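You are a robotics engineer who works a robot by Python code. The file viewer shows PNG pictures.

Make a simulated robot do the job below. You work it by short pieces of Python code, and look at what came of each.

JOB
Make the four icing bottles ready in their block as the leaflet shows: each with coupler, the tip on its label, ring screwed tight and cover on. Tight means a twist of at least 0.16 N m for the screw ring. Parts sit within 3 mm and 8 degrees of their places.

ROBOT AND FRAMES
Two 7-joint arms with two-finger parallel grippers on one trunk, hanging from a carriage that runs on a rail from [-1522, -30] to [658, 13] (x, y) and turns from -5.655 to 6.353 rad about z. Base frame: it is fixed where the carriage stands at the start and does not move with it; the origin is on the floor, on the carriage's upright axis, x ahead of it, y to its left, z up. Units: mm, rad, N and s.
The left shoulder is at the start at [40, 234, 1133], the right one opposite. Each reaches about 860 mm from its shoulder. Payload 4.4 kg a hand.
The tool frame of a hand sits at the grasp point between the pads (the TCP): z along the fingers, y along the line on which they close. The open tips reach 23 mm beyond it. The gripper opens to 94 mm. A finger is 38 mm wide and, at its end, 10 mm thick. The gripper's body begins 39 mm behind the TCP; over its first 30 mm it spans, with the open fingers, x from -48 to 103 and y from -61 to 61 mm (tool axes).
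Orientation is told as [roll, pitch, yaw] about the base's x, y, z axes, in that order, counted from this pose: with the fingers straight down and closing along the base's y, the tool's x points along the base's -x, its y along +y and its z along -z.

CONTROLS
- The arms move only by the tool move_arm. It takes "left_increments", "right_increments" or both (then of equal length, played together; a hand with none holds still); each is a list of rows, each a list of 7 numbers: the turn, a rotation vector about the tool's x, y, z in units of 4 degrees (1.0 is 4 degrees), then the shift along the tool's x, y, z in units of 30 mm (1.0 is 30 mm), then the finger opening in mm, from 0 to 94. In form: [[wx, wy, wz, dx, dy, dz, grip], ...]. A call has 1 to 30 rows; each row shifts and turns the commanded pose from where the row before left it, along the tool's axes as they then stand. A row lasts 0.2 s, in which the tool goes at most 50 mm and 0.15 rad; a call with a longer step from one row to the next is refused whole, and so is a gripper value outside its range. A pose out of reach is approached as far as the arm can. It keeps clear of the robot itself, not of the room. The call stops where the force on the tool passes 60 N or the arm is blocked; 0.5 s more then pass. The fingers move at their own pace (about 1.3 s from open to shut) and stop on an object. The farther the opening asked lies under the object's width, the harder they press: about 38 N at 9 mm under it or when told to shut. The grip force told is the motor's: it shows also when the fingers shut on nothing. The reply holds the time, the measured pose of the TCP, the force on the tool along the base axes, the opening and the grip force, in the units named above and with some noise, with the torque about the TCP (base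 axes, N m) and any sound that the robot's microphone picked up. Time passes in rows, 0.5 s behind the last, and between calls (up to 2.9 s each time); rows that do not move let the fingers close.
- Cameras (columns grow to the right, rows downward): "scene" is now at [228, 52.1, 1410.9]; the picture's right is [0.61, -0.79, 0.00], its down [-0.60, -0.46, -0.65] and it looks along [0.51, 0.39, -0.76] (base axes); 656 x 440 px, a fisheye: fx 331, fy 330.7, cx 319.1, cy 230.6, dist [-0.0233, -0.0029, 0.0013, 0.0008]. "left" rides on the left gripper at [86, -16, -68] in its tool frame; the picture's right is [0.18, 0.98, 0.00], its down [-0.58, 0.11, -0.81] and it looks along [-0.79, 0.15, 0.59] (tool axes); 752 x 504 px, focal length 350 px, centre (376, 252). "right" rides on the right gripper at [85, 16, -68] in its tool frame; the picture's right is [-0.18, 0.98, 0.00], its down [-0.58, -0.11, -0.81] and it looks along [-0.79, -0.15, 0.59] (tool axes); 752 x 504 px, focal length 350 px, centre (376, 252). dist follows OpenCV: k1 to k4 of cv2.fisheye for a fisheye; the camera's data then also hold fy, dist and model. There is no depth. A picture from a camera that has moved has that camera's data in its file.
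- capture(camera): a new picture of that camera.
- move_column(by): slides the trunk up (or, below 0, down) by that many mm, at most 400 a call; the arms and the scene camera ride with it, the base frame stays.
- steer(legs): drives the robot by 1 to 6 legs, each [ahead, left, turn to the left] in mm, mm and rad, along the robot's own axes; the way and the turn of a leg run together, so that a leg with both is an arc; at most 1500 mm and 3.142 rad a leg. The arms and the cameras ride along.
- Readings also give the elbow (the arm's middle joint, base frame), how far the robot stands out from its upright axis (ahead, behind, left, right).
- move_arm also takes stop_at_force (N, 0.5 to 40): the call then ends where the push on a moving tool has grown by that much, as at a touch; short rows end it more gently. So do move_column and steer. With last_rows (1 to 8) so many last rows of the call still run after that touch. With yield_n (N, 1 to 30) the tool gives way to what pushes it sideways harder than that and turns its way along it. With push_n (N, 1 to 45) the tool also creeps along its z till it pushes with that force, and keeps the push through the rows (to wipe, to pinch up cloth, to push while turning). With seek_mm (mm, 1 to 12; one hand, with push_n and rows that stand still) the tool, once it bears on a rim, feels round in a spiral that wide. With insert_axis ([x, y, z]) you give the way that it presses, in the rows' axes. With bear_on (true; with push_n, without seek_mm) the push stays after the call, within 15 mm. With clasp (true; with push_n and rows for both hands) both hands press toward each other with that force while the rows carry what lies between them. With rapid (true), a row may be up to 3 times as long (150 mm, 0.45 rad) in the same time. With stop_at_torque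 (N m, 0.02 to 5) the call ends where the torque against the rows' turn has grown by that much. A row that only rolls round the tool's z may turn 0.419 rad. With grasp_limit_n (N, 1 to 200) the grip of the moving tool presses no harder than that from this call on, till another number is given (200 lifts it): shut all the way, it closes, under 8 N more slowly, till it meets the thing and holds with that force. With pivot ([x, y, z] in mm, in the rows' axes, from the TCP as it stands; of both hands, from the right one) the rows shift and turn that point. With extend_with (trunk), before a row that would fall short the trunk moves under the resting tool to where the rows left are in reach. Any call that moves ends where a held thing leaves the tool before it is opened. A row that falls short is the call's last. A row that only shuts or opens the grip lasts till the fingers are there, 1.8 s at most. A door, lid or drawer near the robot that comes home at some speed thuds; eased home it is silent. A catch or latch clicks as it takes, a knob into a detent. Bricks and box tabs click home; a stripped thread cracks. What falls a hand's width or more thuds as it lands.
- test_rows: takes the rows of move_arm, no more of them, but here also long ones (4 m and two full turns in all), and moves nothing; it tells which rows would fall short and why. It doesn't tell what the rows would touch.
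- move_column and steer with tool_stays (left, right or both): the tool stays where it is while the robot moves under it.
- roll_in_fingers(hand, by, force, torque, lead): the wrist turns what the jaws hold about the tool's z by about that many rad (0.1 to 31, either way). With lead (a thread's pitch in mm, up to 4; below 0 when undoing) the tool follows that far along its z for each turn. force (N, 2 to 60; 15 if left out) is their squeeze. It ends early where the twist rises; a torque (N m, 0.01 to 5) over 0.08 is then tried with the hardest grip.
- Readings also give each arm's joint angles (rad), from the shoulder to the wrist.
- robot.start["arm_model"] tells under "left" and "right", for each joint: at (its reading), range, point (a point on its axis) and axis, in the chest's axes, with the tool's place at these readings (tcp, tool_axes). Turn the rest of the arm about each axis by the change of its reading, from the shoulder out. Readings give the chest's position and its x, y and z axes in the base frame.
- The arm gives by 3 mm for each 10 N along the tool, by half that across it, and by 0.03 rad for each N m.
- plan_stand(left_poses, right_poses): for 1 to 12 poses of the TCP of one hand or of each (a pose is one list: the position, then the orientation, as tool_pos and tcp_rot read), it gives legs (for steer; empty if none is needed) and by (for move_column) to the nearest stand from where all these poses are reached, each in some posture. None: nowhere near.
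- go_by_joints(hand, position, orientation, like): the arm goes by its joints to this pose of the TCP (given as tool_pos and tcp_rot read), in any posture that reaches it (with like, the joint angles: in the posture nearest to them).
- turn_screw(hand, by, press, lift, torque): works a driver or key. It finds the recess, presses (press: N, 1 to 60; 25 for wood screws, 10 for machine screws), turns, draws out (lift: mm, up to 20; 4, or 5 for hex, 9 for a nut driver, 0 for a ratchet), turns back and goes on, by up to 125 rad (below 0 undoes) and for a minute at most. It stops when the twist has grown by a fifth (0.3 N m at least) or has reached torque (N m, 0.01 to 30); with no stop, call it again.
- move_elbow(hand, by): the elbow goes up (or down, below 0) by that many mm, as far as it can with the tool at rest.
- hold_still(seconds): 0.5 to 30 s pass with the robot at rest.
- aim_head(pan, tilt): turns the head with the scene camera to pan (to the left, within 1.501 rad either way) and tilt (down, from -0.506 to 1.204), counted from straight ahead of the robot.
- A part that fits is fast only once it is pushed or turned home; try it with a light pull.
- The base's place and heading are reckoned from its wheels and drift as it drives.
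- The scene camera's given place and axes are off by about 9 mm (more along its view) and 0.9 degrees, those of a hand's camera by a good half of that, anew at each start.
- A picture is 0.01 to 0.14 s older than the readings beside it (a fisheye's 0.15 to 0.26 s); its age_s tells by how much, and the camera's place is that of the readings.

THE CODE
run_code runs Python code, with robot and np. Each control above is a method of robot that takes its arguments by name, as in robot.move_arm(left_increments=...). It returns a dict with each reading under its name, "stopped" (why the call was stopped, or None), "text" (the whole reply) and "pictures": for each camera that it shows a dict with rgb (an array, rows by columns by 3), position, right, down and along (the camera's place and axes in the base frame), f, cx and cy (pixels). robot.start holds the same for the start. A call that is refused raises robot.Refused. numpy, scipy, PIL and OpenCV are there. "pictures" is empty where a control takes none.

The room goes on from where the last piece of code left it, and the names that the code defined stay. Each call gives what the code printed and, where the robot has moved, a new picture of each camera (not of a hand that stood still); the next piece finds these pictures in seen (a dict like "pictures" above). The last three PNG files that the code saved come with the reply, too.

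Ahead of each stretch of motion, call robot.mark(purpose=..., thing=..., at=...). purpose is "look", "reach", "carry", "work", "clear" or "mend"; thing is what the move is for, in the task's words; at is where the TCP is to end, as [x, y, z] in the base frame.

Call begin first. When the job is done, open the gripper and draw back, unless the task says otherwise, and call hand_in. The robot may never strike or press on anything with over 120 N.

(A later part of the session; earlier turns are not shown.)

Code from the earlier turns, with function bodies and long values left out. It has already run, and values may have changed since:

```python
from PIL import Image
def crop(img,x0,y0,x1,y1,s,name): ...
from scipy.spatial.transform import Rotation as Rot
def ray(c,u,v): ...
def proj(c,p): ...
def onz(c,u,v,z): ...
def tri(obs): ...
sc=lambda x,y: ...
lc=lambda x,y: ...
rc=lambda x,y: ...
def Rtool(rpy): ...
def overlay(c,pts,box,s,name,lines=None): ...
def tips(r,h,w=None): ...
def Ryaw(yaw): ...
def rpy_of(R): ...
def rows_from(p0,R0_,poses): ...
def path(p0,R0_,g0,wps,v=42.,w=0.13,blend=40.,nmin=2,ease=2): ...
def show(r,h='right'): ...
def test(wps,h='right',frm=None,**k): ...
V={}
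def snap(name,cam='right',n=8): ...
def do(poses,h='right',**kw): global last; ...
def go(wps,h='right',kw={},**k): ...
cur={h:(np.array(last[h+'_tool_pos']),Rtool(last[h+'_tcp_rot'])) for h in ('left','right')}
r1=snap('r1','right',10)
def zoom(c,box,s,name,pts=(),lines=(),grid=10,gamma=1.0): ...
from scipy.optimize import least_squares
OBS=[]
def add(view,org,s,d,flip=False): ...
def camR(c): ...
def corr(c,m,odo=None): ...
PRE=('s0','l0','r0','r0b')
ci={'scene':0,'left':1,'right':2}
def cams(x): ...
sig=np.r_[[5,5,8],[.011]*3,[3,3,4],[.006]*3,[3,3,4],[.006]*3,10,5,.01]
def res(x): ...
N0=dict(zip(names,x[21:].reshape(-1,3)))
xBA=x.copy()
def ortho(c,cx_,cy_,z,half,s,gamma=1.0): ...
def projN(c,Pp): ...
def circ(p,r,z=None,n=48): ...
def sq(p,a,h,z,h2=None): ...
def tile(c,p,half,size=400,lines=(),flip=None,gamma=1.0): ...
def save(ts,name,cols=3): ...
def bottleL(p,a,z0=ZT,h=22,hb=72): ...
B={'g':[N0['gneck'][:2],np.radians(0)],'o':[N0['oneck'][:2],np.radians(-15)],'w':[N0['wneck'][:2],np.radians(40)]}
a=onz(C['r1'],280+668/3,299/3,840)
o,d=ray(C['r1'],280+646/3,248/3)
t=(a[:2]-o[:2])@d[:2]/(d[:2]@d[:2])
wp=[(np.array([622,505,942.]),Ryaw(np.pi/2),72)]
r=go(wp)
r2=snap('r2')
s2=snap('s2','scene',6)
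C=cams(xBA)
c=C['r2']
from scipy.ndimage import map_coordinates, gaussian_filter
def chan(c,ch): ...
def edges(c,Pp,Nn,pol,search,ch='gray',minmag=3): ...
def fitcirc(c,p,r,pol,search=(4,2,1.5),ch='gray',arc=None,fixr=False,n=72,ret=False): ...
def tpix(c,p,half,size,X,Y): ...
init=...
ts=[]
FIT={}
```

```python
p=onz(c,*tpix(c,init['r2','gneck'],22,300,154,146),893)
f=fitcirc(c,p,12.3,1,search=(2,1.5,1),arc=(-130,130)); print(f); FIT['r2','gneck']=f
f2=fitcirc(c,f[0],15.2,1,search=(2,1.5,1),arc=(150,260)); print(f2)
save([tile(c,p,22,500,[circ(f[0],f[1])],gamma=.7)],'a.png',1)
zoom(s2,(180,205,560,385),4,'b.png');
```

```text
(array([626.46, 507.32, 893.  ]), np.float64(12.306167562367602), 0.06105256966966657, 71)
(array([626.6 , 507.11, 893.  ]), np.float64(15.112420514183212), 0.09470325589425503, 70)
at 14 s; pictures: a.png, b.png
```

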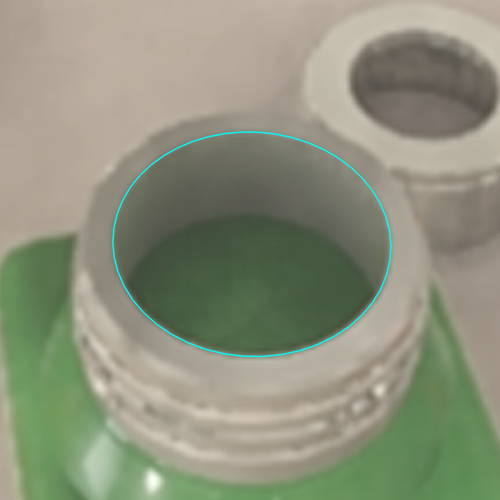

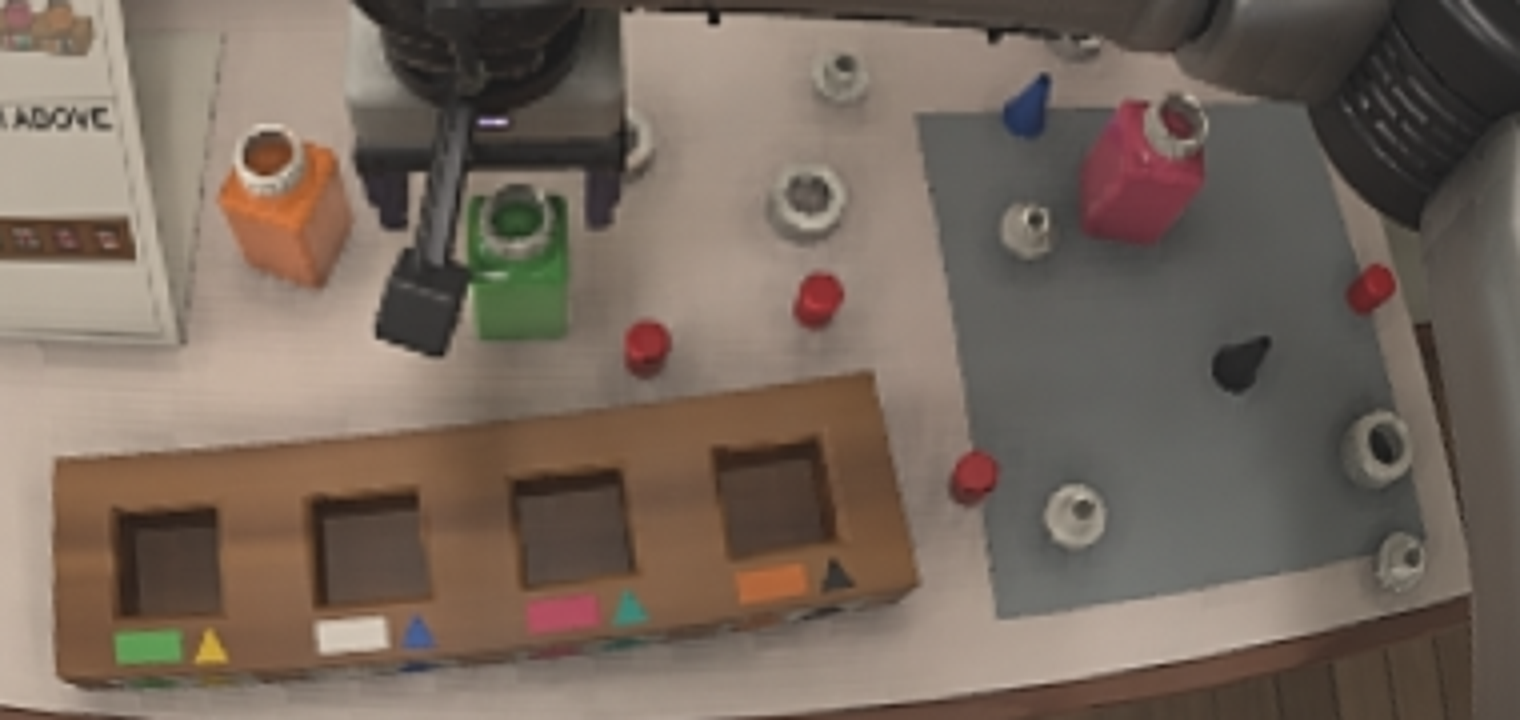

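```python
O2={}
for v,k,u,w in OBS: O2[v,k]=(u,w,0.5 if v not in('l0','r0') else 0.8)
def addp(view,org,s,d,sg=0.4):
    for k,(x_,y_) in d.items():
        o=.5 if V[view]['cam']=='scene' else 0
        O2[view,k]=(org[0]+x_/s-o,org[1]+y_/s-o,sg)
for (v,k),f in FIT.items(): O2[v,k]=(*proj(C[v],f[0]),0.15 if k[:3]!='cov' else .5)
addp('s2',(180,205),4,dict(glab=(149,647),ytri=(211,651),wlab=(351,635),btri=(418,637),plab=(562,613),ttri=(629,613),olab=(771,583),ktri=(836,578),bc1=(54,459),bc2=(57,679),bc3=(919,583),bc4=(874,371),leaf=(183,346),oneck=(267,152),gneck=(517,211),ring2=(811,191),coupA=(845,62),cov1=(648,339),cov2=(823,291),cov3=(978,467),cov4=(1380,280),coupB=(1083,508),coupC=(1037,218),coupD=(1413,554),ktip=(1266,341),ring3=(1386,440),matFL=(998,618),matBL=(917,115),btip=(1045,77),pneck=(1181,116)))
addp('s0',(200,90),4,dict(coupD=(870,230),pneck=(559,116)),.6)
CLS=dict(top=['ktri','ttri','btri','ytri','olab','plab','wlab','glab','bc1','bc2','bc3','bc4'],table=['matFL','matBL','bc3b','tcorner'],neck=['gneck','oneck','wneck','pneck'],
 ring=['ring1','ring2','ring3','ring4'],cov=['cov1','cov2','cov3','cov4'],coup=['coupA','coupB','coupC','coupD'],tip=['ktip','btip','ytip','ttip'])
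CSIG=dict(top=.2,table=.7,neck=.5,ring=.5,cov=.5,coup=.5,tip=.5)
N=dict(N0); MNT=xBA[:21].copy(); PV={}
def Cv(v,mnt=None,pv=None):
    mnt=MNT if mnt is None else mnt; i=6*ci[V[v]['cam']]
    return corr(V[v],mnt[i:i+6]+(PV.get(v,np.zeros(6)) if pv is None else pv),mnt[18:21] if v in PRE else None)
EXTRA=[]
def BA(verbose=True):
    global MNT
    names=sorted({k for v,k in O2}); views=sorted({v for v,k in O2}); ix={k:i for i,k in enumerate(names)}
    for k in names:
        if k not in N: N[k]=tri([(Cv(v),*O2[v,kk][:2]) for v,kk in O2 if kk==k])[0]
    ob={v:[k for vv,k in O2 if vv==v] for v in views}; oi={v:[ix[k] for k in ob[v]] for v in views}; oa={v:np.array([O2[v,k] for k in ob[v]]) for v in views}
    nv=len(views); ps=np.concatenate([np.r_[[.7]*3,[.002]*3]*(1.5 if V[v]['cam']=='scene' else 1) for v in views]); sg=sig.copy(); sg[6:9]=8
    def res(x):
        X=x[21+6*nv:].reshape(-1,3); r=[]
        for j,v in enumerate(views):
            e=(projN(Cv(v,x[:21],x[21+6*j:27+6*j]),X[oi[v]])-oa[v][:,:2])/oa[v][:,2:]
            n=np.linalg.norm(e,axis=1,keepdims=True)+1e-9; r.append((e/n*np.sqrt(8*(np.sqrt(1+n*n/4)-1))).ravel())
        for cl,ks in CLS.items():
            z=X[[ix[k] for k in ks if k in ix],2]
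            if len(z)>1: r.append((z-z.mean())/CSIG[cl])
        for e in EXTRA: r.append(np.atleast_1d(e(x[:21],lambda k:X[ix[k]])))
        return np.r_[np.concatenate(r),x[:21]/sg,x[21:21+6*nv]/ps]
    x0=np.r_[MNT,np.concatenate([PV.get(v,np.zeros(6)) for v in views]),np.ravel([N[k] for k in names])]
    so=least_squares(res,x0,x_scale=np.r_[sg,ps,np.ones(3*len(names))],max_nfev=15); x=so.x; MNT=x[:21].copy()
    for j,v in enumerate(views): PV[v]=x[21+6*j:27+6*j].copy()
    for k in names: N[k]=x[21+6*nv:].reshape(-1,3)[ix[k]].copy()
    sd=np.sqrt(np.diag(np.linalg.pinv(so.jac.T@so.jac)))
    if verbose:
        for i in range(3): print('mount',i,MNT[6*i:6*i+3],np.degrees(MNT[6*i+3:6*i+6]),'sd',sd[6*i:6*i+3],np.degrees(sd[6*i+3:6*i+6]))
        for v in views:
            e=np.linalg.norm(projN(Cv(v),np.array([N[k] for k in ob[v]]))-oa[v][:,:2],axis=1); print(v,PV[v][:3],np.degrees(PV[v][3:]),'med %.2f'%np.median(e),[(k,round(float(a),1)) for k,a in zip(ob[v],e) if a>1.2])
BA()
print({k:np.round(v,1).tolist() for k,v in N.items()})
```

```text
mount 0 [  0.15   1.69 -13.21] [-0.57 -0.57 -0.89] sd [2.09 2.33 2.9 ] [0.15 0.17 0.18]
mount 1 [-2.8   9.75 13.91] [-0.21  0.26  0.65] sd [2.89 2.94 3.01] [0.22 0.24 0.23]
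mount 2 [-1.71 -3.31 -5.27] [-0.44 -0.38  0.29] sd [1.86 2.37 2.44] [0.13 0.16 0.13]
l0 [-0.02  0.07  0.11] [-0.02  0.03  0.07] med 0.57 [('cov2', 1.2)]
r0 [ 0.04  0.03 -0.17] [ 0.03 -0.02  0.04] med 0.60 [('cov3', 1.4), ('ring3', 1.6)]
r1 [-0.46  0.06  0.23] [-0.09 -0.05  0.04] med 0.13 []
r2 [ 0.33 -0.27 -0.22] [ 0.01  0.03 -0.04] med 0.02 []
s0 [ 0.16 -0.19 -0.51] [-0.01 -0.05 -0.2 ] med 0.42 [('oneck', 1.3)]
s1 [ 0.56  0.07 -0.06] [-0.01  0.24  0.36] med 0.36 []
s2 [-0.71  0.2   0.34] [-0.03 -0.24 -0.23] med 0.20 []
{'bc1': [414.1, 400.0, 845.8], 'bc2': [426.8, 297.9, 845.8], 'bc3': [800.9, 344.0, 845.8], 'bc3b': [801.1, 344.0, 804.9], 'bc4': [788.7, 445.1, 845.9], 'btip': [905.9, 605.7, 844.7], 'btri': [586.3, 327.4, 845.9], 'coupA': [800.3, 628.1, 824.7], 'coupB': [892.4, 377.3, 824.9], 'coupC': [892.4, 532.7, 825.0], 'cov1': [688.4, 472.3, 824.6], 'cov2': [774.1, 496.0, 824.7], 'cov3': [841.2, 401.2, 824.5], 'cov4': [1100.9, 485.1, 824.7], 'glab': [468.7, 315.9, 845.9], 'gneck': [628.1, 503.2, 895.4], 'ktip': [1000.6, 448.0, 844.7], 'ktri': [764.0, 349.0, 845.9], 'leaf': [457.9, 476.4, 803.3], 'matBL': [842.9, 607.8, 804.7], 'matFL': [849.4, 331.5, 804.7], 'olab': [735.8, 348.5, 845.9], 'oneck': [514.8, 534.5, 895.3], 'plab': [646.7, 337.7, 845.9], 'ring1': [676.5, 586.8, 820.2], 'ring2': [773.8, 552.2, 820.2], 'ring3': [1082.1, 393.4, 820.3], 'ring4': [950.6, 664.9, 820.2], 'tcorner': [1125.2, 714.8, 804.7], 'ttip': [1115.6, 636.4, 844.5], 'ttri': [674.9, 338.4, 845.9], 'wlab': [557.6, 326.8, 845.9], 'wneck': [577.2, 637.1, 895.6], 'ytip': [1063.4, 656.0, 844.6], 'ytri': [497.1, 316.7, 845.9], 'coupD': [1080.5, 328.7, 824.8], 'pneck': [952.0, 549.6, 895.4]}
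at 14 s; pictures: none, as the robot has not moved
```

```python
def toolpose(v,h='right'):
    """tool pose that belongs to the picture's given camera pose"""
    c=V[v]; Rc=camR(c); R=Rc@RCT[h].T; return c['position']-R@PCT[h],R
def _ct(v,h):
    c=V[v]; R=Rtool(c['read'][h+'_tcp_rot']); return R.T@(c['position']-c['read'][h+'_tool_pos']),R.T@camR(c)
for v in('r0','r0b','r1','r2'):
    a,b=_ct(v,'right'); print(v,a,np.round(b,4).ravel().tolist())
zoom(r1,(130,165,310,365),5,'a.png',gamma=.6);zoom(r1,(500,115,700,345),5,'b.png',gamma=.6)
a=zoom(r2,(170,165,320,365),5,'c.png',gamma=.6);b=zoom(r2,(480,125,630,325),5,'c.png',gamma=.6);Image.fromarray(np.hstack([a,b])).save('c.png')
```

```text
r0 [ 83.35  15.98 -68.72] [-0.1849, -0.5796, -0.7936, 0.9828, -0.1096, -0.1489, -0.0007, -0.8075, 0.5899]
r0b [ 84.92  13.88 -69.58] [-0.1851, -0.5815, -0.7922, 0.9827, -0.1105, -0.1485, -0.0012, -0.806, 0.5919]
r1 [ 86.21  15.83 -68.71] [-0.1806, -0.5822, -0.7927, 0.9836, -0.1072, -0.1453, -0.0004, -0.8059, 0.592]
r2 [ 87.09  16.63 -68.61] [-0.183, -0.5812, -0.7929, 0.9831, -0.1105, -0.1459, -0.0029, -0.8062, 0.5916]
at 14 s; pictures: a.png, b.png, c.png
```

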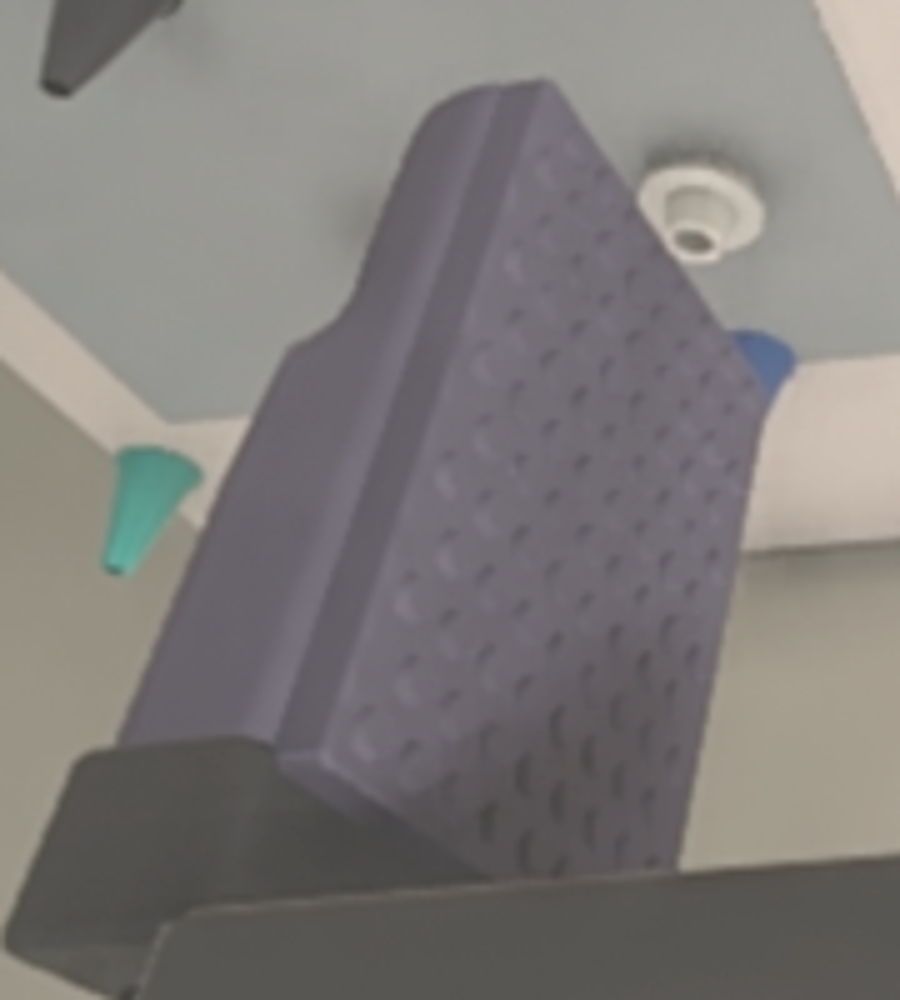

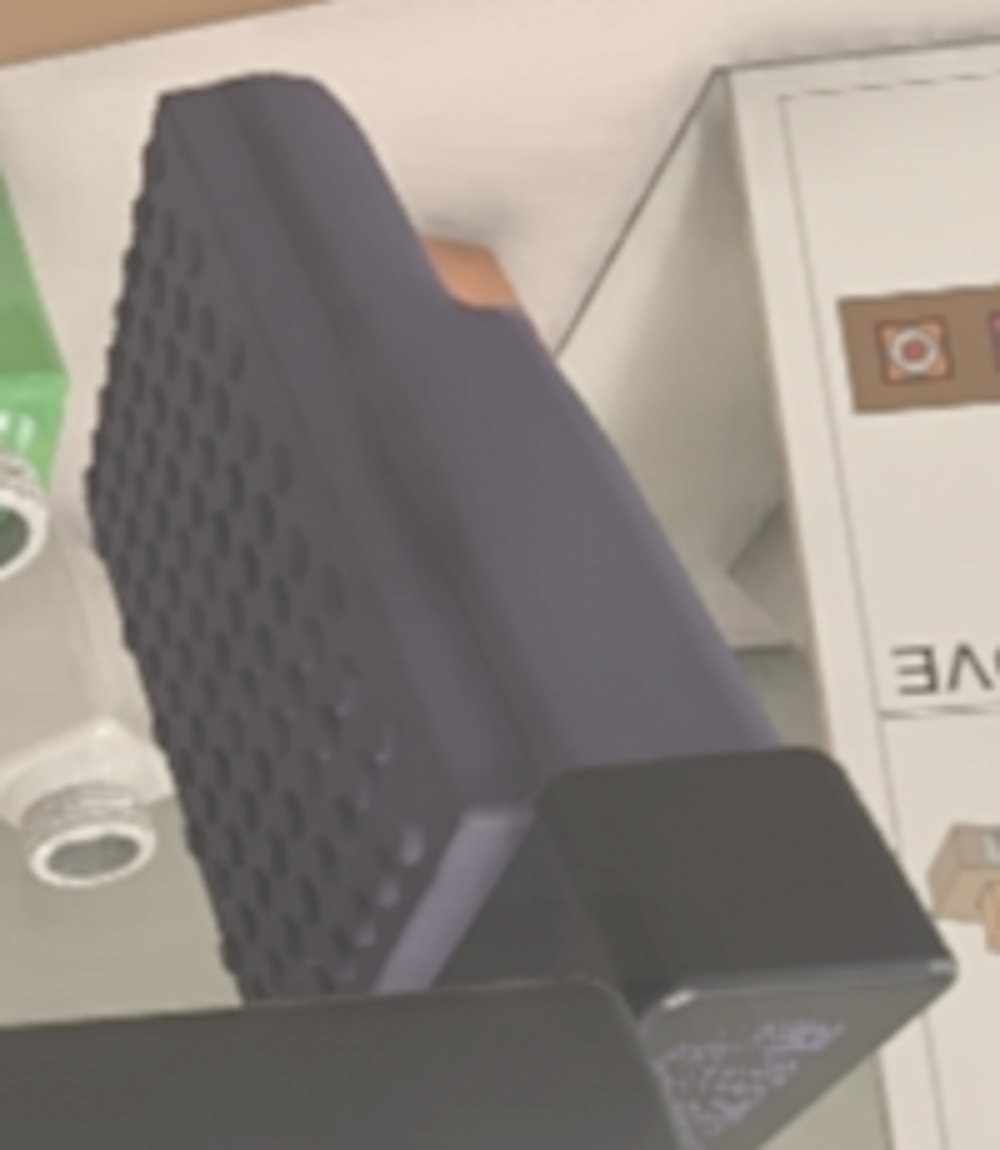

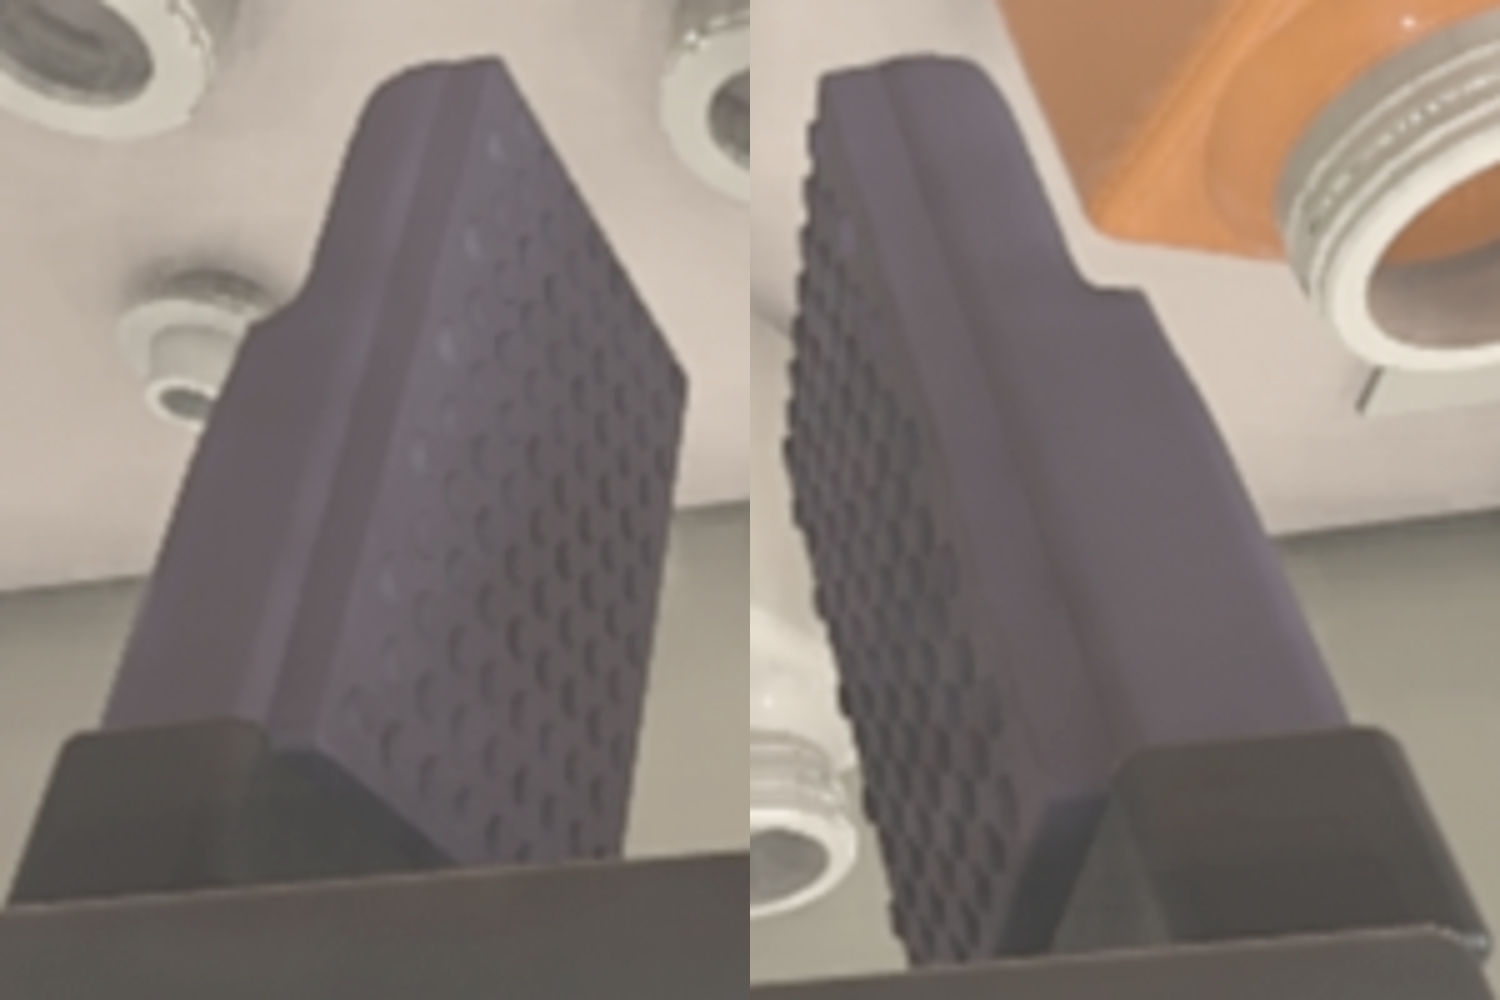

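```python
RCT={'right':camR(dict(right=[-0.1839,0.9829,0],down=[-0.5805,-0.1086,-0.807],along=[-0.7932,-0.1484,0.5905]))}; PCT={'right':np.array([85.4,15.8,-68.4])}
FO=[(93.8,-1,0,239.2,180.8),(93.8,-1,1,283.0,245.4),(93.8,-1,2,195,315.6),(93.8,1,0,532.4,134.2),(93.8,1,1,518.1,210.6),(93.8,1,2,593.6,278),
    (71.9,-1,0,269.6,176.2),(71.9,-1,1,307.6,240.6),(71.9,-1,2,233,314),(71.9,1,0,494.4,140.4),(71.9,1,1,488.1,213),(71.9,1,2,539,285.6)]
def toolcam(m): 
    R=RCT['right']; return corr(dict(position=PCT['right'],right=R[:,0],down=R[:,1],along=R[:,2],f=350.3,cx=376.,cy=252.),m)
def fres(x):
    c=toolcam(x[:6]); a,zt,a2,z2,d=x[6:]
    r=[(proj(c,[(a,-a,a2)[k],s*(w/2+d),(zt,zt,z2)[k]])-[u,v])/.5 for w,s,k,u,v in FO]
    return np.r_[np.ravel(r),x[:3]/5,(x[3:6]-MNT[15:18])/.003,(zt-22.5)/1,(a-a2)/1.]
so=least_squares(fres,np.r_[MNT[12:18],17,23,17,-22,0]); print(so.x[:3],np.degrees(so.x[3:6]),so.x[6:],toolcam(so.x[:6])['position'],toolcam(MNT[12:18])['position']); print(so.fun[:24]*.5)
print('sd',np.sqrt(np.diag(np.linalg.inv(so.jac.T@so.jac))))
AM=robot.start['arm_model']
def FK(r,h='right'):
    m=AM[h]; q=np.array(r[h+'_joint angles'])-m['at']; p=np.array(m['tcp']); R=np.array(m['tool_axes']).T
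    for j in range(6,-1,-1):
        ax=np.array(m['axis'][j]); Q=Rot.from_rotvec(ax/np.linalg.norm(ax)*q[j]).as_matrix(); o=np.array(m['point'][j]); p=o+Q@(p-o); R=Q@R
    A=np.array(r['chest axes']).T; return np.array(r['chest position'])+A@p,A@R
for v in('r0','r0b','r1','r2'):
    p,R=FK(V[v]['read']); q,Q=toolpose(v); print(v,'fk',p,rpy_of(R)*1e3,'cam',q,rpy_of(Q)*1e3,'read',V[v]['read']['right_tool_pos'],V[v]['read']['right_tcp_rot'],'cmd',V[v]['cmd']['right'][0])
```

```text
[-1.55 -3.54 -2.27] [-0.49 -0.88  0.56] [ 17.55  22.44  17.65 -27.94   0.56] [ 89.54  15.   -66.89] [ 91.82  15.27 -68.84]
[ 0.49  0.72 -0.71 -2.89 -0.16  1.59 -0.14 -0.61 -0.1   1.33  0.11  0.69
 -0.12  0.44 -0.7  -1.28  0.66 -0.56 -0.29 -0.56 -0.1   2.82  0.38 -1.67]
sd [0.21 0.87 1.11 0.   0.   0.   0.16 0.98 0.27 1.05 0.32]
r0 fk [ 619.74   12.11 1148.45] [-0.41 -1.02  1.03] cam [ 621.7    10.74 1147.69] [ 0.56  0.06 -0.03] read [619.6, 10.6, 1147.3] [0.0, 0.001, 0.001] cmd [ 619.6   10.6 1147.3]
r0b fk [ 288.99  -88.75 1061.42] [ 1.99 -1.95  1.7 ] cam [ 290.47  -89.82 1060.84] [ 1.45  0.46 -0.17] read [290.1, -87.9, 1059.8] [0.0, -0.001, 0.001] cmd [ 290.  -90. 1060.]
r1 fk [ 723.44  308.68 1060.19] [  -0.95    0.77 1641.03] cam [ 722.19  308.51 1059.96] [   0.71    2.68 1640.38] read [722.5, 309.4, 1059.8] [0.0, 0.001, 1.637] cmd [ 722.5  309.4 1059.8]
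r2 fk [621.25 504.12 943.01] [  -0.91    4.8  1573.  ] cam [621.08 503.57 942.99] [  -0.94    3.8  1572.93] read [622.2, 505.3, 942.9] [-0.004, 0.003, 1.572] cmd [622. 505. 942.]
at 14 s; pictures: none, as the robot has not moved
```

```python
EXTRA[:]=[lambda m,X:(toolcam(m[12:18])['position']-[89.6,15.05,-67.0])/[.7,.4,.9]]
BA()
print({k:np.round(v,1).tolist() for k,v in N.items()}); print(toolcam(MNT[12:18])['position'])
ZT=float(np.mean([N[k][2] for k in CLS['table']])); ZB=N['plab'][2]; ZN=N['gneck'][2]
def fitlines(c,f,x0,search=(4,2,1.5),ch='gray',prior=None,minmag=3):
    """f(x) -> list of (P0,P1,outward,pol); fits x to the picture's edges"""
    x=np.array(x0,float)
    def pts(x): return [np.linspace(a,b,20) for a,b,n,pol in f(x)]
    for s in search:
        EE=[edges(c,Pp,np.tile(L[2],(20,1)),L[3],s,ch,minmag) for Pp,L in zip(pts(x),f(x))]
        def res(x): return np.r_[np.concatenate([np.sum((projN(c,Pp)-E)*nn,1)[ok] for Pp,(E,nn,mag,ok) in zip(pts(x),EE)]),(x-x0)/(prior if prior is not None else 1e3)]
        so=least_squares(res,x,loss='cauchy',f_scale=.3 if s<3 else 1.); x=so.x
    return x,float(np.median(np.abs(so.fun))),[int(e[3].sum()) for e in EE]
def bottleL(p,a,z0=None,h=22,hb=70):
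    z0=ZT if z0 is None else z0; s0,s1_=sq(p,a,h,z0),sq(p,a,h,z0+hb)
    return [s0,s1_,circ(p,12.2,z0+ZN-ZT)]+[np.array([s0[i],s1_[i]]) for i in range(4)]
BY=dict(g=0.,o=-18.,w=38.,p=-10.)
ts=[tile(Cv('r2'),np.r_[N[k+'neck'][:2],860],60,450,bottleL(N[k+'neck'],np.radians(BY[k]))) for k in 'gow']+[tile(Cv('s2'),np.r_[N[k+'neck'][:2],860],60,450,bottleL(N[k+'neck'],np.radians(BY[k]))) for k in 'gop']
save(ts,'a.png')
```

```text
mount 0 [  0.9    1.47 -11.2 ] [-0.55 -0.58 -0.88] sd [1.51 1.64 1.86] [0.15 0.17 0.18]
mount 1 [-2.62  9.53 16.15] [-0.21  0.25  0.65] sd [2.53 2.2  2.19] [0.22 0.24 0.23]
mount 2 [-1.54 -3.51 -2.66] [-0.44 -0.37  0.29] sd [0.4  0.78 0.73] [0.13 0.16 0.13]
l0 [-0.02  0.07  0.12] [-0.02  0.03  0.07] med 0.56 [('cov2', 1.2)]
r0 [ 0.08  0.03 -0.21] [ 0.04 -0.02  0.05] med 0.60 [('cov3', 1.4), ('ring3', 1.7)]
r1 [-0.58  0.01  0.11] [-0.1  -0.06  0.03] med 0.13 []
r2 [ 0.42 -0.3  -0.22] [ 0.01  0.03 -0.05] med 0.02 []
s0 [ 0.2  -0.16 -0.52] [-0.02 -0.03 -0.19] med 0.42 [('oneck', 1.3)]
s1 [ 0.8   0.18 -0.05] [-0.02  0.27  0.35] med 0.35 []
s2 [-0.96  0.04  0.37] [ 0.   -0.28 -0.22] med 0.20 []
{'bc1': [414.0, 401.9, 844.0], 'bc2': [426.7, 299.8, 843.9], 'bc3': [801.1, 345.9, 844.0], 'bc3b': [801.3, 346.0, 802.9], 'bc4': [788.9, 447.1, 844.0], 'btip': [906.3, 607.9, 842.8], 'btri': [586.3, 329.2, 844.0], 'coupA': [800.5, 630.4, 822.7], 'coupB': [892.7, 379.3, 823.0], 'coupC': [892.7, 534.8, 823.0], 'cov1': [688.5, 474.3, 822.7], 'cov2': [774.3, 498.0, 822.8], 'cov3': [841.4, 403.2, 822.6], 'cov4': [1101.2, 487.1, 822.8], 'glab': [468.7, 317.7, 844.0], 'gneck': [628.2, 505.2, 893.6], 'ktip': [1000.9, 450.0, 842.8], 'ktri': [764.2, 350.9, 844.0], 'leaf': [457.8, 478.4, 801.4], 'matBL': [843.2, 610.1, 802.7], 'matFL': [849.7, 333.5, 802.7], 'olab': [736.0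, 350.4, 844.0], 'oneck': [514.7, 536.6, 893.5], 'plab': [646.8, 339.6, 844.0], 'ring1': [676.6, 588.9, 818.3], 'ring2': [774.0, 554.3, 818.3], 'ring3': [1082.5, 395.4, 818.4], 'ring4': [950.9, 667.1, 818.2], 'tcorner': [1125.8, 717.2, 802.8], 'ttip': [1116.1, 638.6, 842.6], 'ttri': [675.0, 340.3, 844.0], 'wlab': [557.7, 328.6, 844.0], 'wneck': [577.2, 639.3, 893.7], 'ytip': [1063.9, 658.3, 842.7], 'ytri': [497.1, 318.5, 844.0], 'coupD': [1080.8, 330.6, 822.9], 'pneck': [952.3, 551.7, 893.6]}
[ 89.83  15.06 -67.14]
at 14 s; pictures: a.png
```

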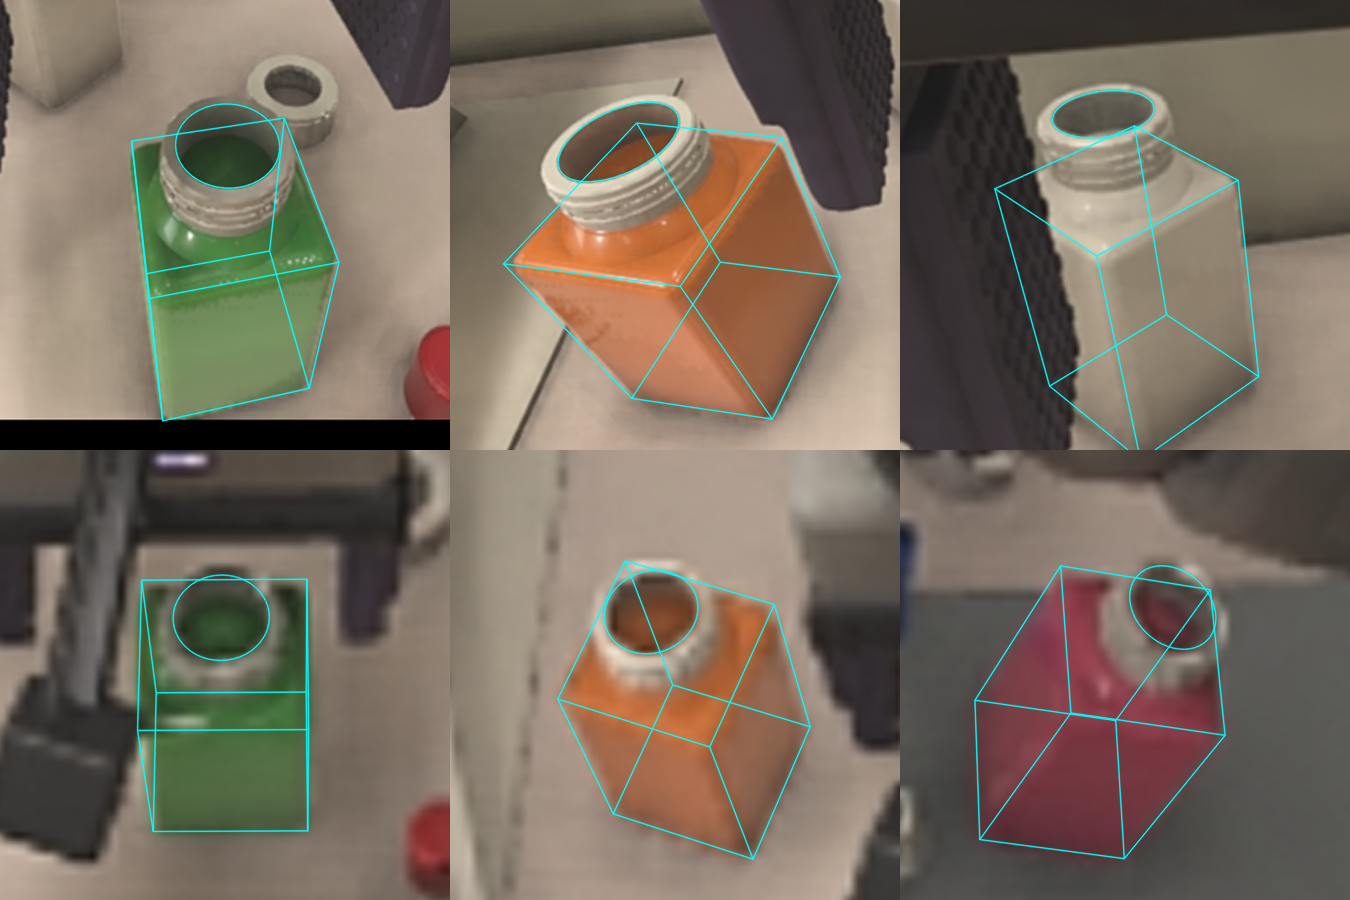

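```python
BA_=np.arctan2(*(N['olab']-N['glab'])[1::-1]); ex=np.array([np.cos(BA_),np.sin(BA_),0]); ey=np.array([-np.sin(BA_),np.cos(BA_),0]); ez=np.array([0,0,1.])
c=Cv('r1'); bc=np.mean([N[k] for k in('bc1','bc2','bc3','bc4')],0)
def uv(p): return (p-bc)@ex,(p-bc)@ey
for n,pp in dict(o=[(152,256),(338,207),(372,376),(213,408)],p=[(477,173),(688,121),(678,308),(498,345)],w=[(848,80),(1086,20),(1019,234),(820,277)]).items():
    Q=np.array([onz(c,280+a/3,b/3,ZB) for a,b in pp]); print(n,np.array([uv(q) for q in Q]).ravel(),Q.mean(0),uv(Q.mean(0)))
print([ (k,np.array(uv(N[k]))) for k in CLS['top']])
PK={k:bc+ex*(i-1.5)*89.8+ey*0 for i,k in enumerate('gwpo')}
def pocketL(p,a=None): 
    a=BA_ if a is None else a; return [sq(p,a,25.5,ZB),sq(p,a,23,ZB-2.5),sq(p,a,23,ZB-32)]
save([tile(Cv(v),PK[k],45,350,pocketL(PK[k]),gamma=.7) for v in('r1','s2') for k in 'gwpo'],'a.png',4); print(PK)
```

```text
o [161.04 -25.96 108.19 -26.55 108.69  26.33 159.46  25.4 ] [741.05 389.82 844.01] (np.float64(134.34727604253462), np.float64(-0.19692396510403137))
p [ 71.27 -26.31  18.67 -26.05  18.69  25.89  70.28  25.14] [652.11 378.79 844.01] (np.float64(44.72867761143743), np.float64(-0.33363686953084554))
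w [-18.62 -26.24 -70.38 -26.28 -70.53  25.99 -19.75  25.87] [563.21 368.08 844.01] (np.float64(-44.818780004629346), np.float64(-0.16264107271695163))
[('ktri', array([152.61, -41.61])), ('ttri', array([ 62.79, -41.31])), ('btri', array([-26.61, -41.53])), ('ytri', array([-116.49,  -41.31])), ('olab', array([124.52, -38.67])), ('plab', array([ 34.74, -38.59])), ('wlab', array([-55.11, -38.65])), ('glab', array([-144.79,  -38.67])), ('bc1', array([-188.84,   51.59])), ('bc2', array([-188.58,  -51.38])), ('bc3', array([188.6 , -51.07])), ('bc4', array([188.82,  50.87]))]
{'g': array([473.97, 357.32, 843.97]), 'w': array([563.11, 368.23, 843.97]), 'p': array([652.24, 379.14, 843.97]), 'o': array([741.37, 390.05, 843.97])}
at 14 s; pictures: a.png
```

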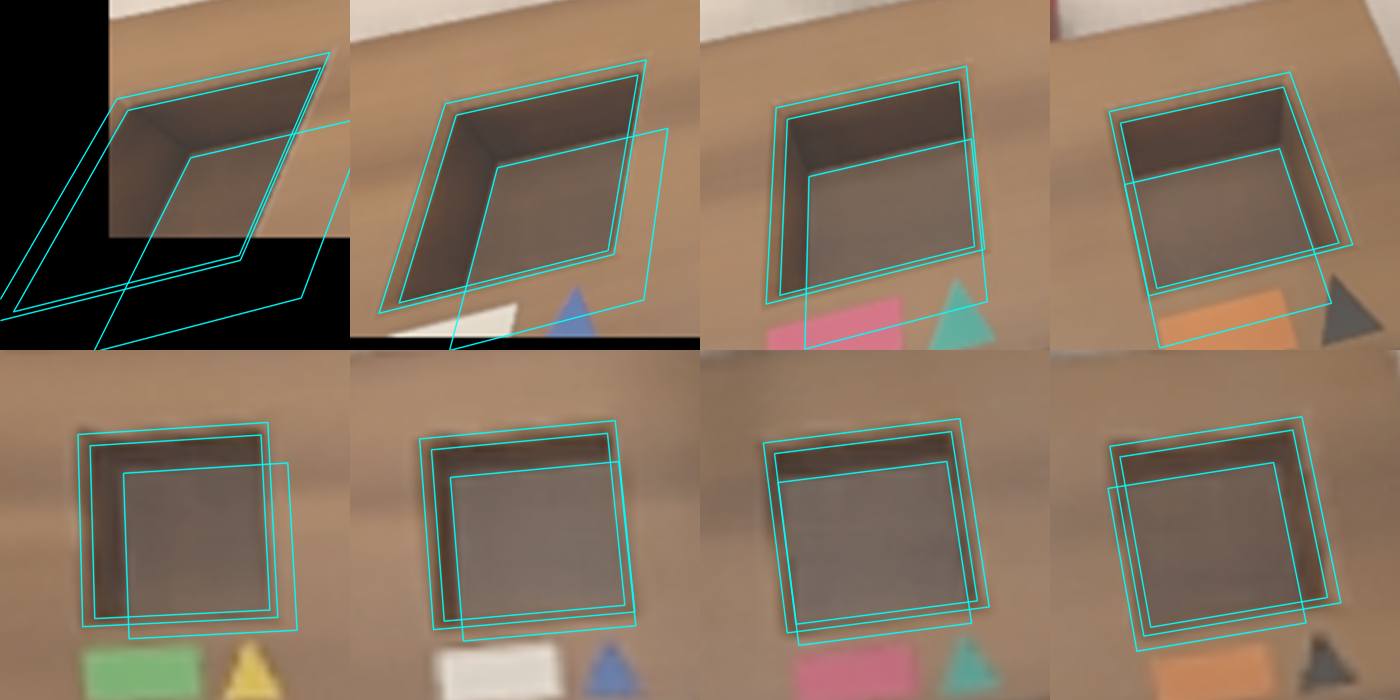

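```python
def sync(v=None,h='right'):
    if v is None:
        V['_']=robot.capture(camera=h)['pictures'][h]; v='_'
    cur[h]=toolpose(v,h); V.pop('_',None); return cur[h]
def P3(p,z): return np.array([p[0],p[1],z],float)
def grip(w,limit=None,h='right'):
    p,R=cur[h]; return do([(p,R,w)],h,**({} if limit is None else dict(grasp_limit_n=limit)))
def Cm(v): return Cv(v,pv=np.zeros(6))
sync('r2')
g=N['gneck']-[0.3,0,0]; R=Ryaw(np.pi/2+np.radians(-0.5))
robot.mark(purpose='reach',thing='green icing bottle',at=[float(g[0]),float(g[1]),871])
go([(P3(g,915),R,60),(P3(g,871),R,60)],v=25,blend=15)
r3=snap('r3',n=4); print(toolpose('r3')[0],rpy_of(toolpose('r3')[1])*1e3)
f=fitcirc(Cm('r3'),P3(g,ZN),12.3,1,search=(3,1.5,1),arc=(-130,130)); print(f)
save([tile(Cm('r3'),P3(g,870),70,700,bottleL(g,np.radians(-.5)),gamma=.7)],'a.png',1)
```

```text
t 15.0 stop None pos [628.1, 505.7, 870.7] rot [-0.002, -0.006, 1.563] F [0.7, -0.4, 0.0] T [0.01, -0.02, -0.02] w 59.8 0.1
[627.55 504.27 871.11] [  -1.1    -5.79 1562.91]
(array([627.73, 505.61, 893.56]), np.float64(13.783736846332207), 0.22968449458454848, 37)
at 15 s; pictures: scene, right, a.png
```

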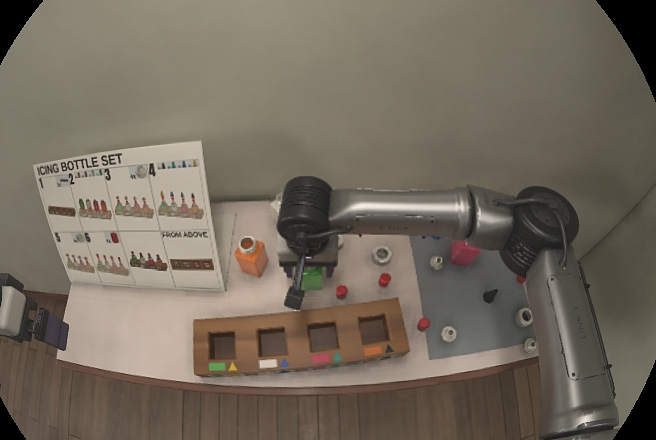

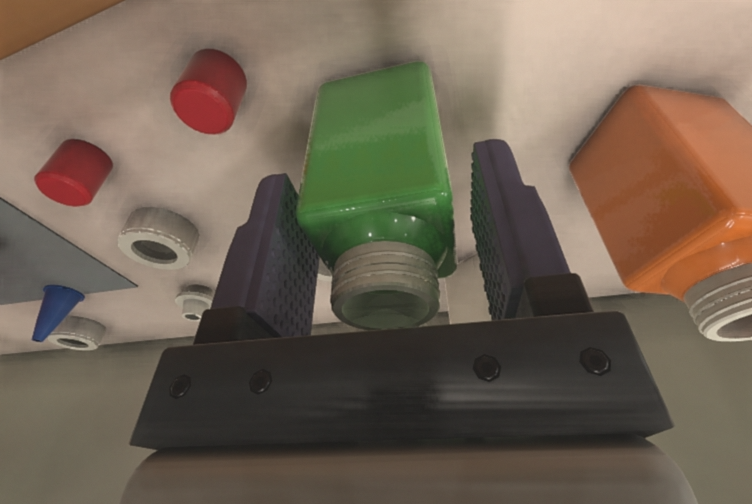

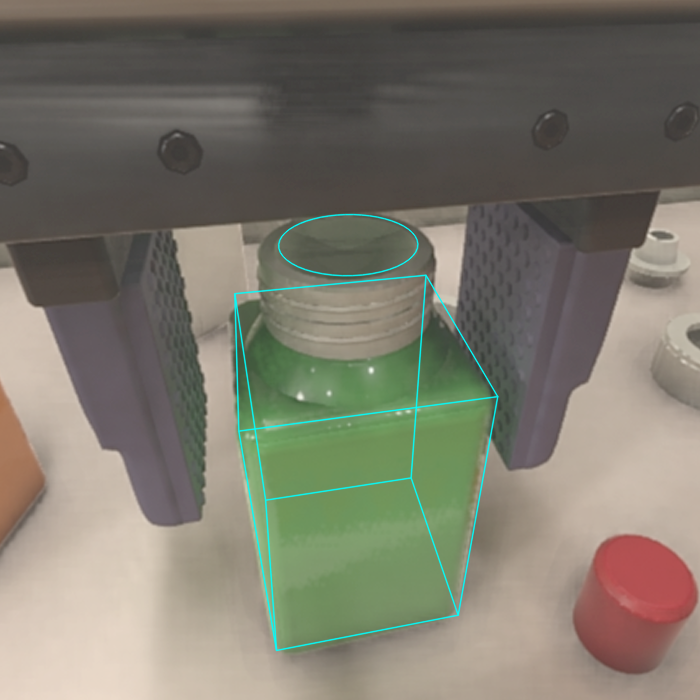

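```python
sync('r3')
grip(30,limit=18)
r4=snap('r4',n=4); print(toolpose('r4')[0],rpy_of(toolpose('r4')[1])*1e3)
save([tile(Cm('r4'),P3(g,870),70,700,bottleL(g,np.radians(-.5)),gamma=.7)],'a.png',1)
Rp=Ryaw(np.pi/2+BA_)
sync('r4'); test([(P3(g,945),R,30),(P3(PK['g'],945),Rp,30),(P3(PK['g'],880),Rp,30)]);
```

```text
t 17.2 stop None pos [628.1, 505.6, 870.7] rot [-0.002, -0.006, 1.563] F [0.3, 0.1, 0.1] T [-0.01, 0.0, 0.01] w 45.9 15.3
[627.54 504.18 871.03] [  -1.04   -5.98 1563.01]
11 every row is in reach
at 17 s; pictures: scene, right, a.png
```

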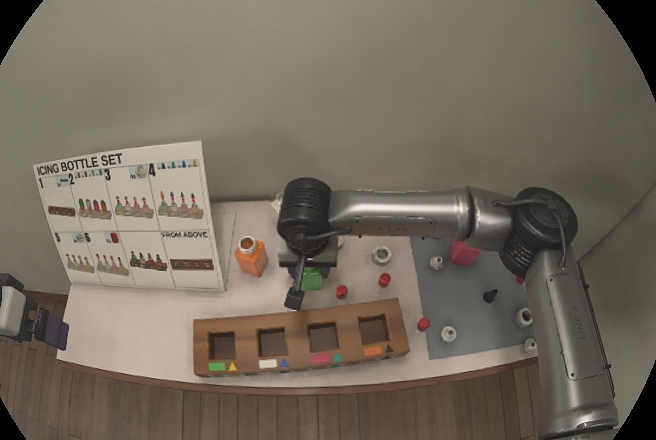

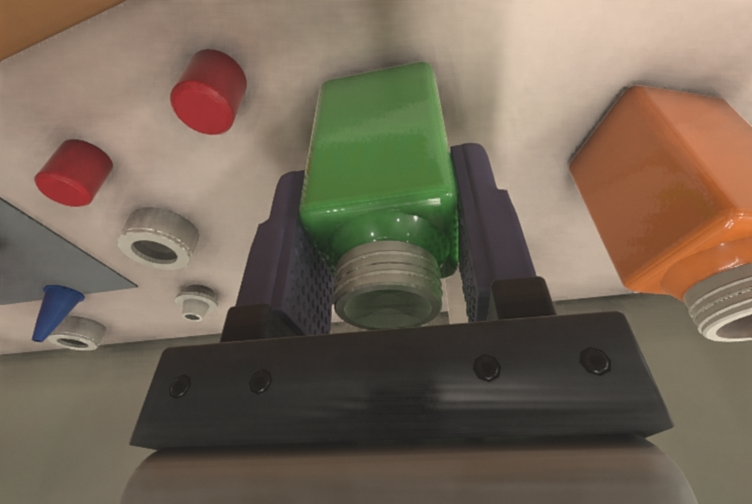

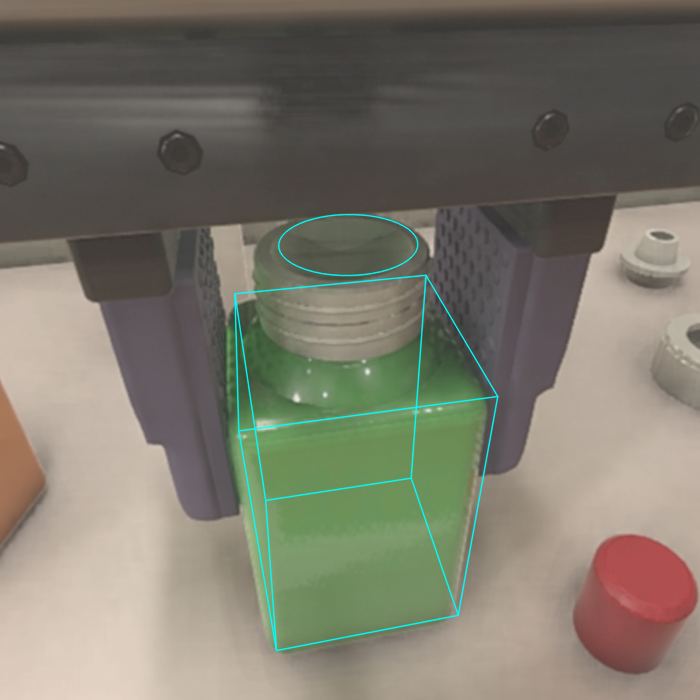

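```python
def held_from(v,p,yaw=None):
    """object at p (upright, yaw) in the tool frame of view v"""
    q,Q=toolpose(v); return Q.T@(np.array(p)-q),Q.T@Rot.from_rotvec([0,0,0 if yaw is None else yaw]).as_matrix()
robot.mark(purpose='carry',thing='green icing bottle',at=[474,357,882])
go([(P3(g,942),R,30),(P3(PK['g']+[15,15,0],942),Rp,30),(P3(PK['g'],924),Rp,30)],blend=30,v=36)
r5=snap('r5',n=6); print(toolpose('r5')[0],rpy_of(toolpose('r5')[1])*1e3)
def pocketL(p,a=None): 
    a=BA_ if a is None else a; return [sq(p,a,26,ZB),sq(p,a,23.6,ZB-2.5),sq(p,a,23.6,ZB-31)]
zoom(Cm('r5'),(40,0,540,250),3,'a.png',lines=pocketL(PK['g'])+pocketL(PK['w']),gamma=.7);
```

```text
t 19.8 stop None pos [473.6, 358.5, 924.5] rot [0.002, 0.008, 1.688] F [0.4, 0.6, -1.8] T [0.02, 0.03, 0.02] w 45.9 14.8
[473.86 358.7  924.12] [   0.93    6.6  1687.31]
at 20 s; pictures: scene, right, a.png
```

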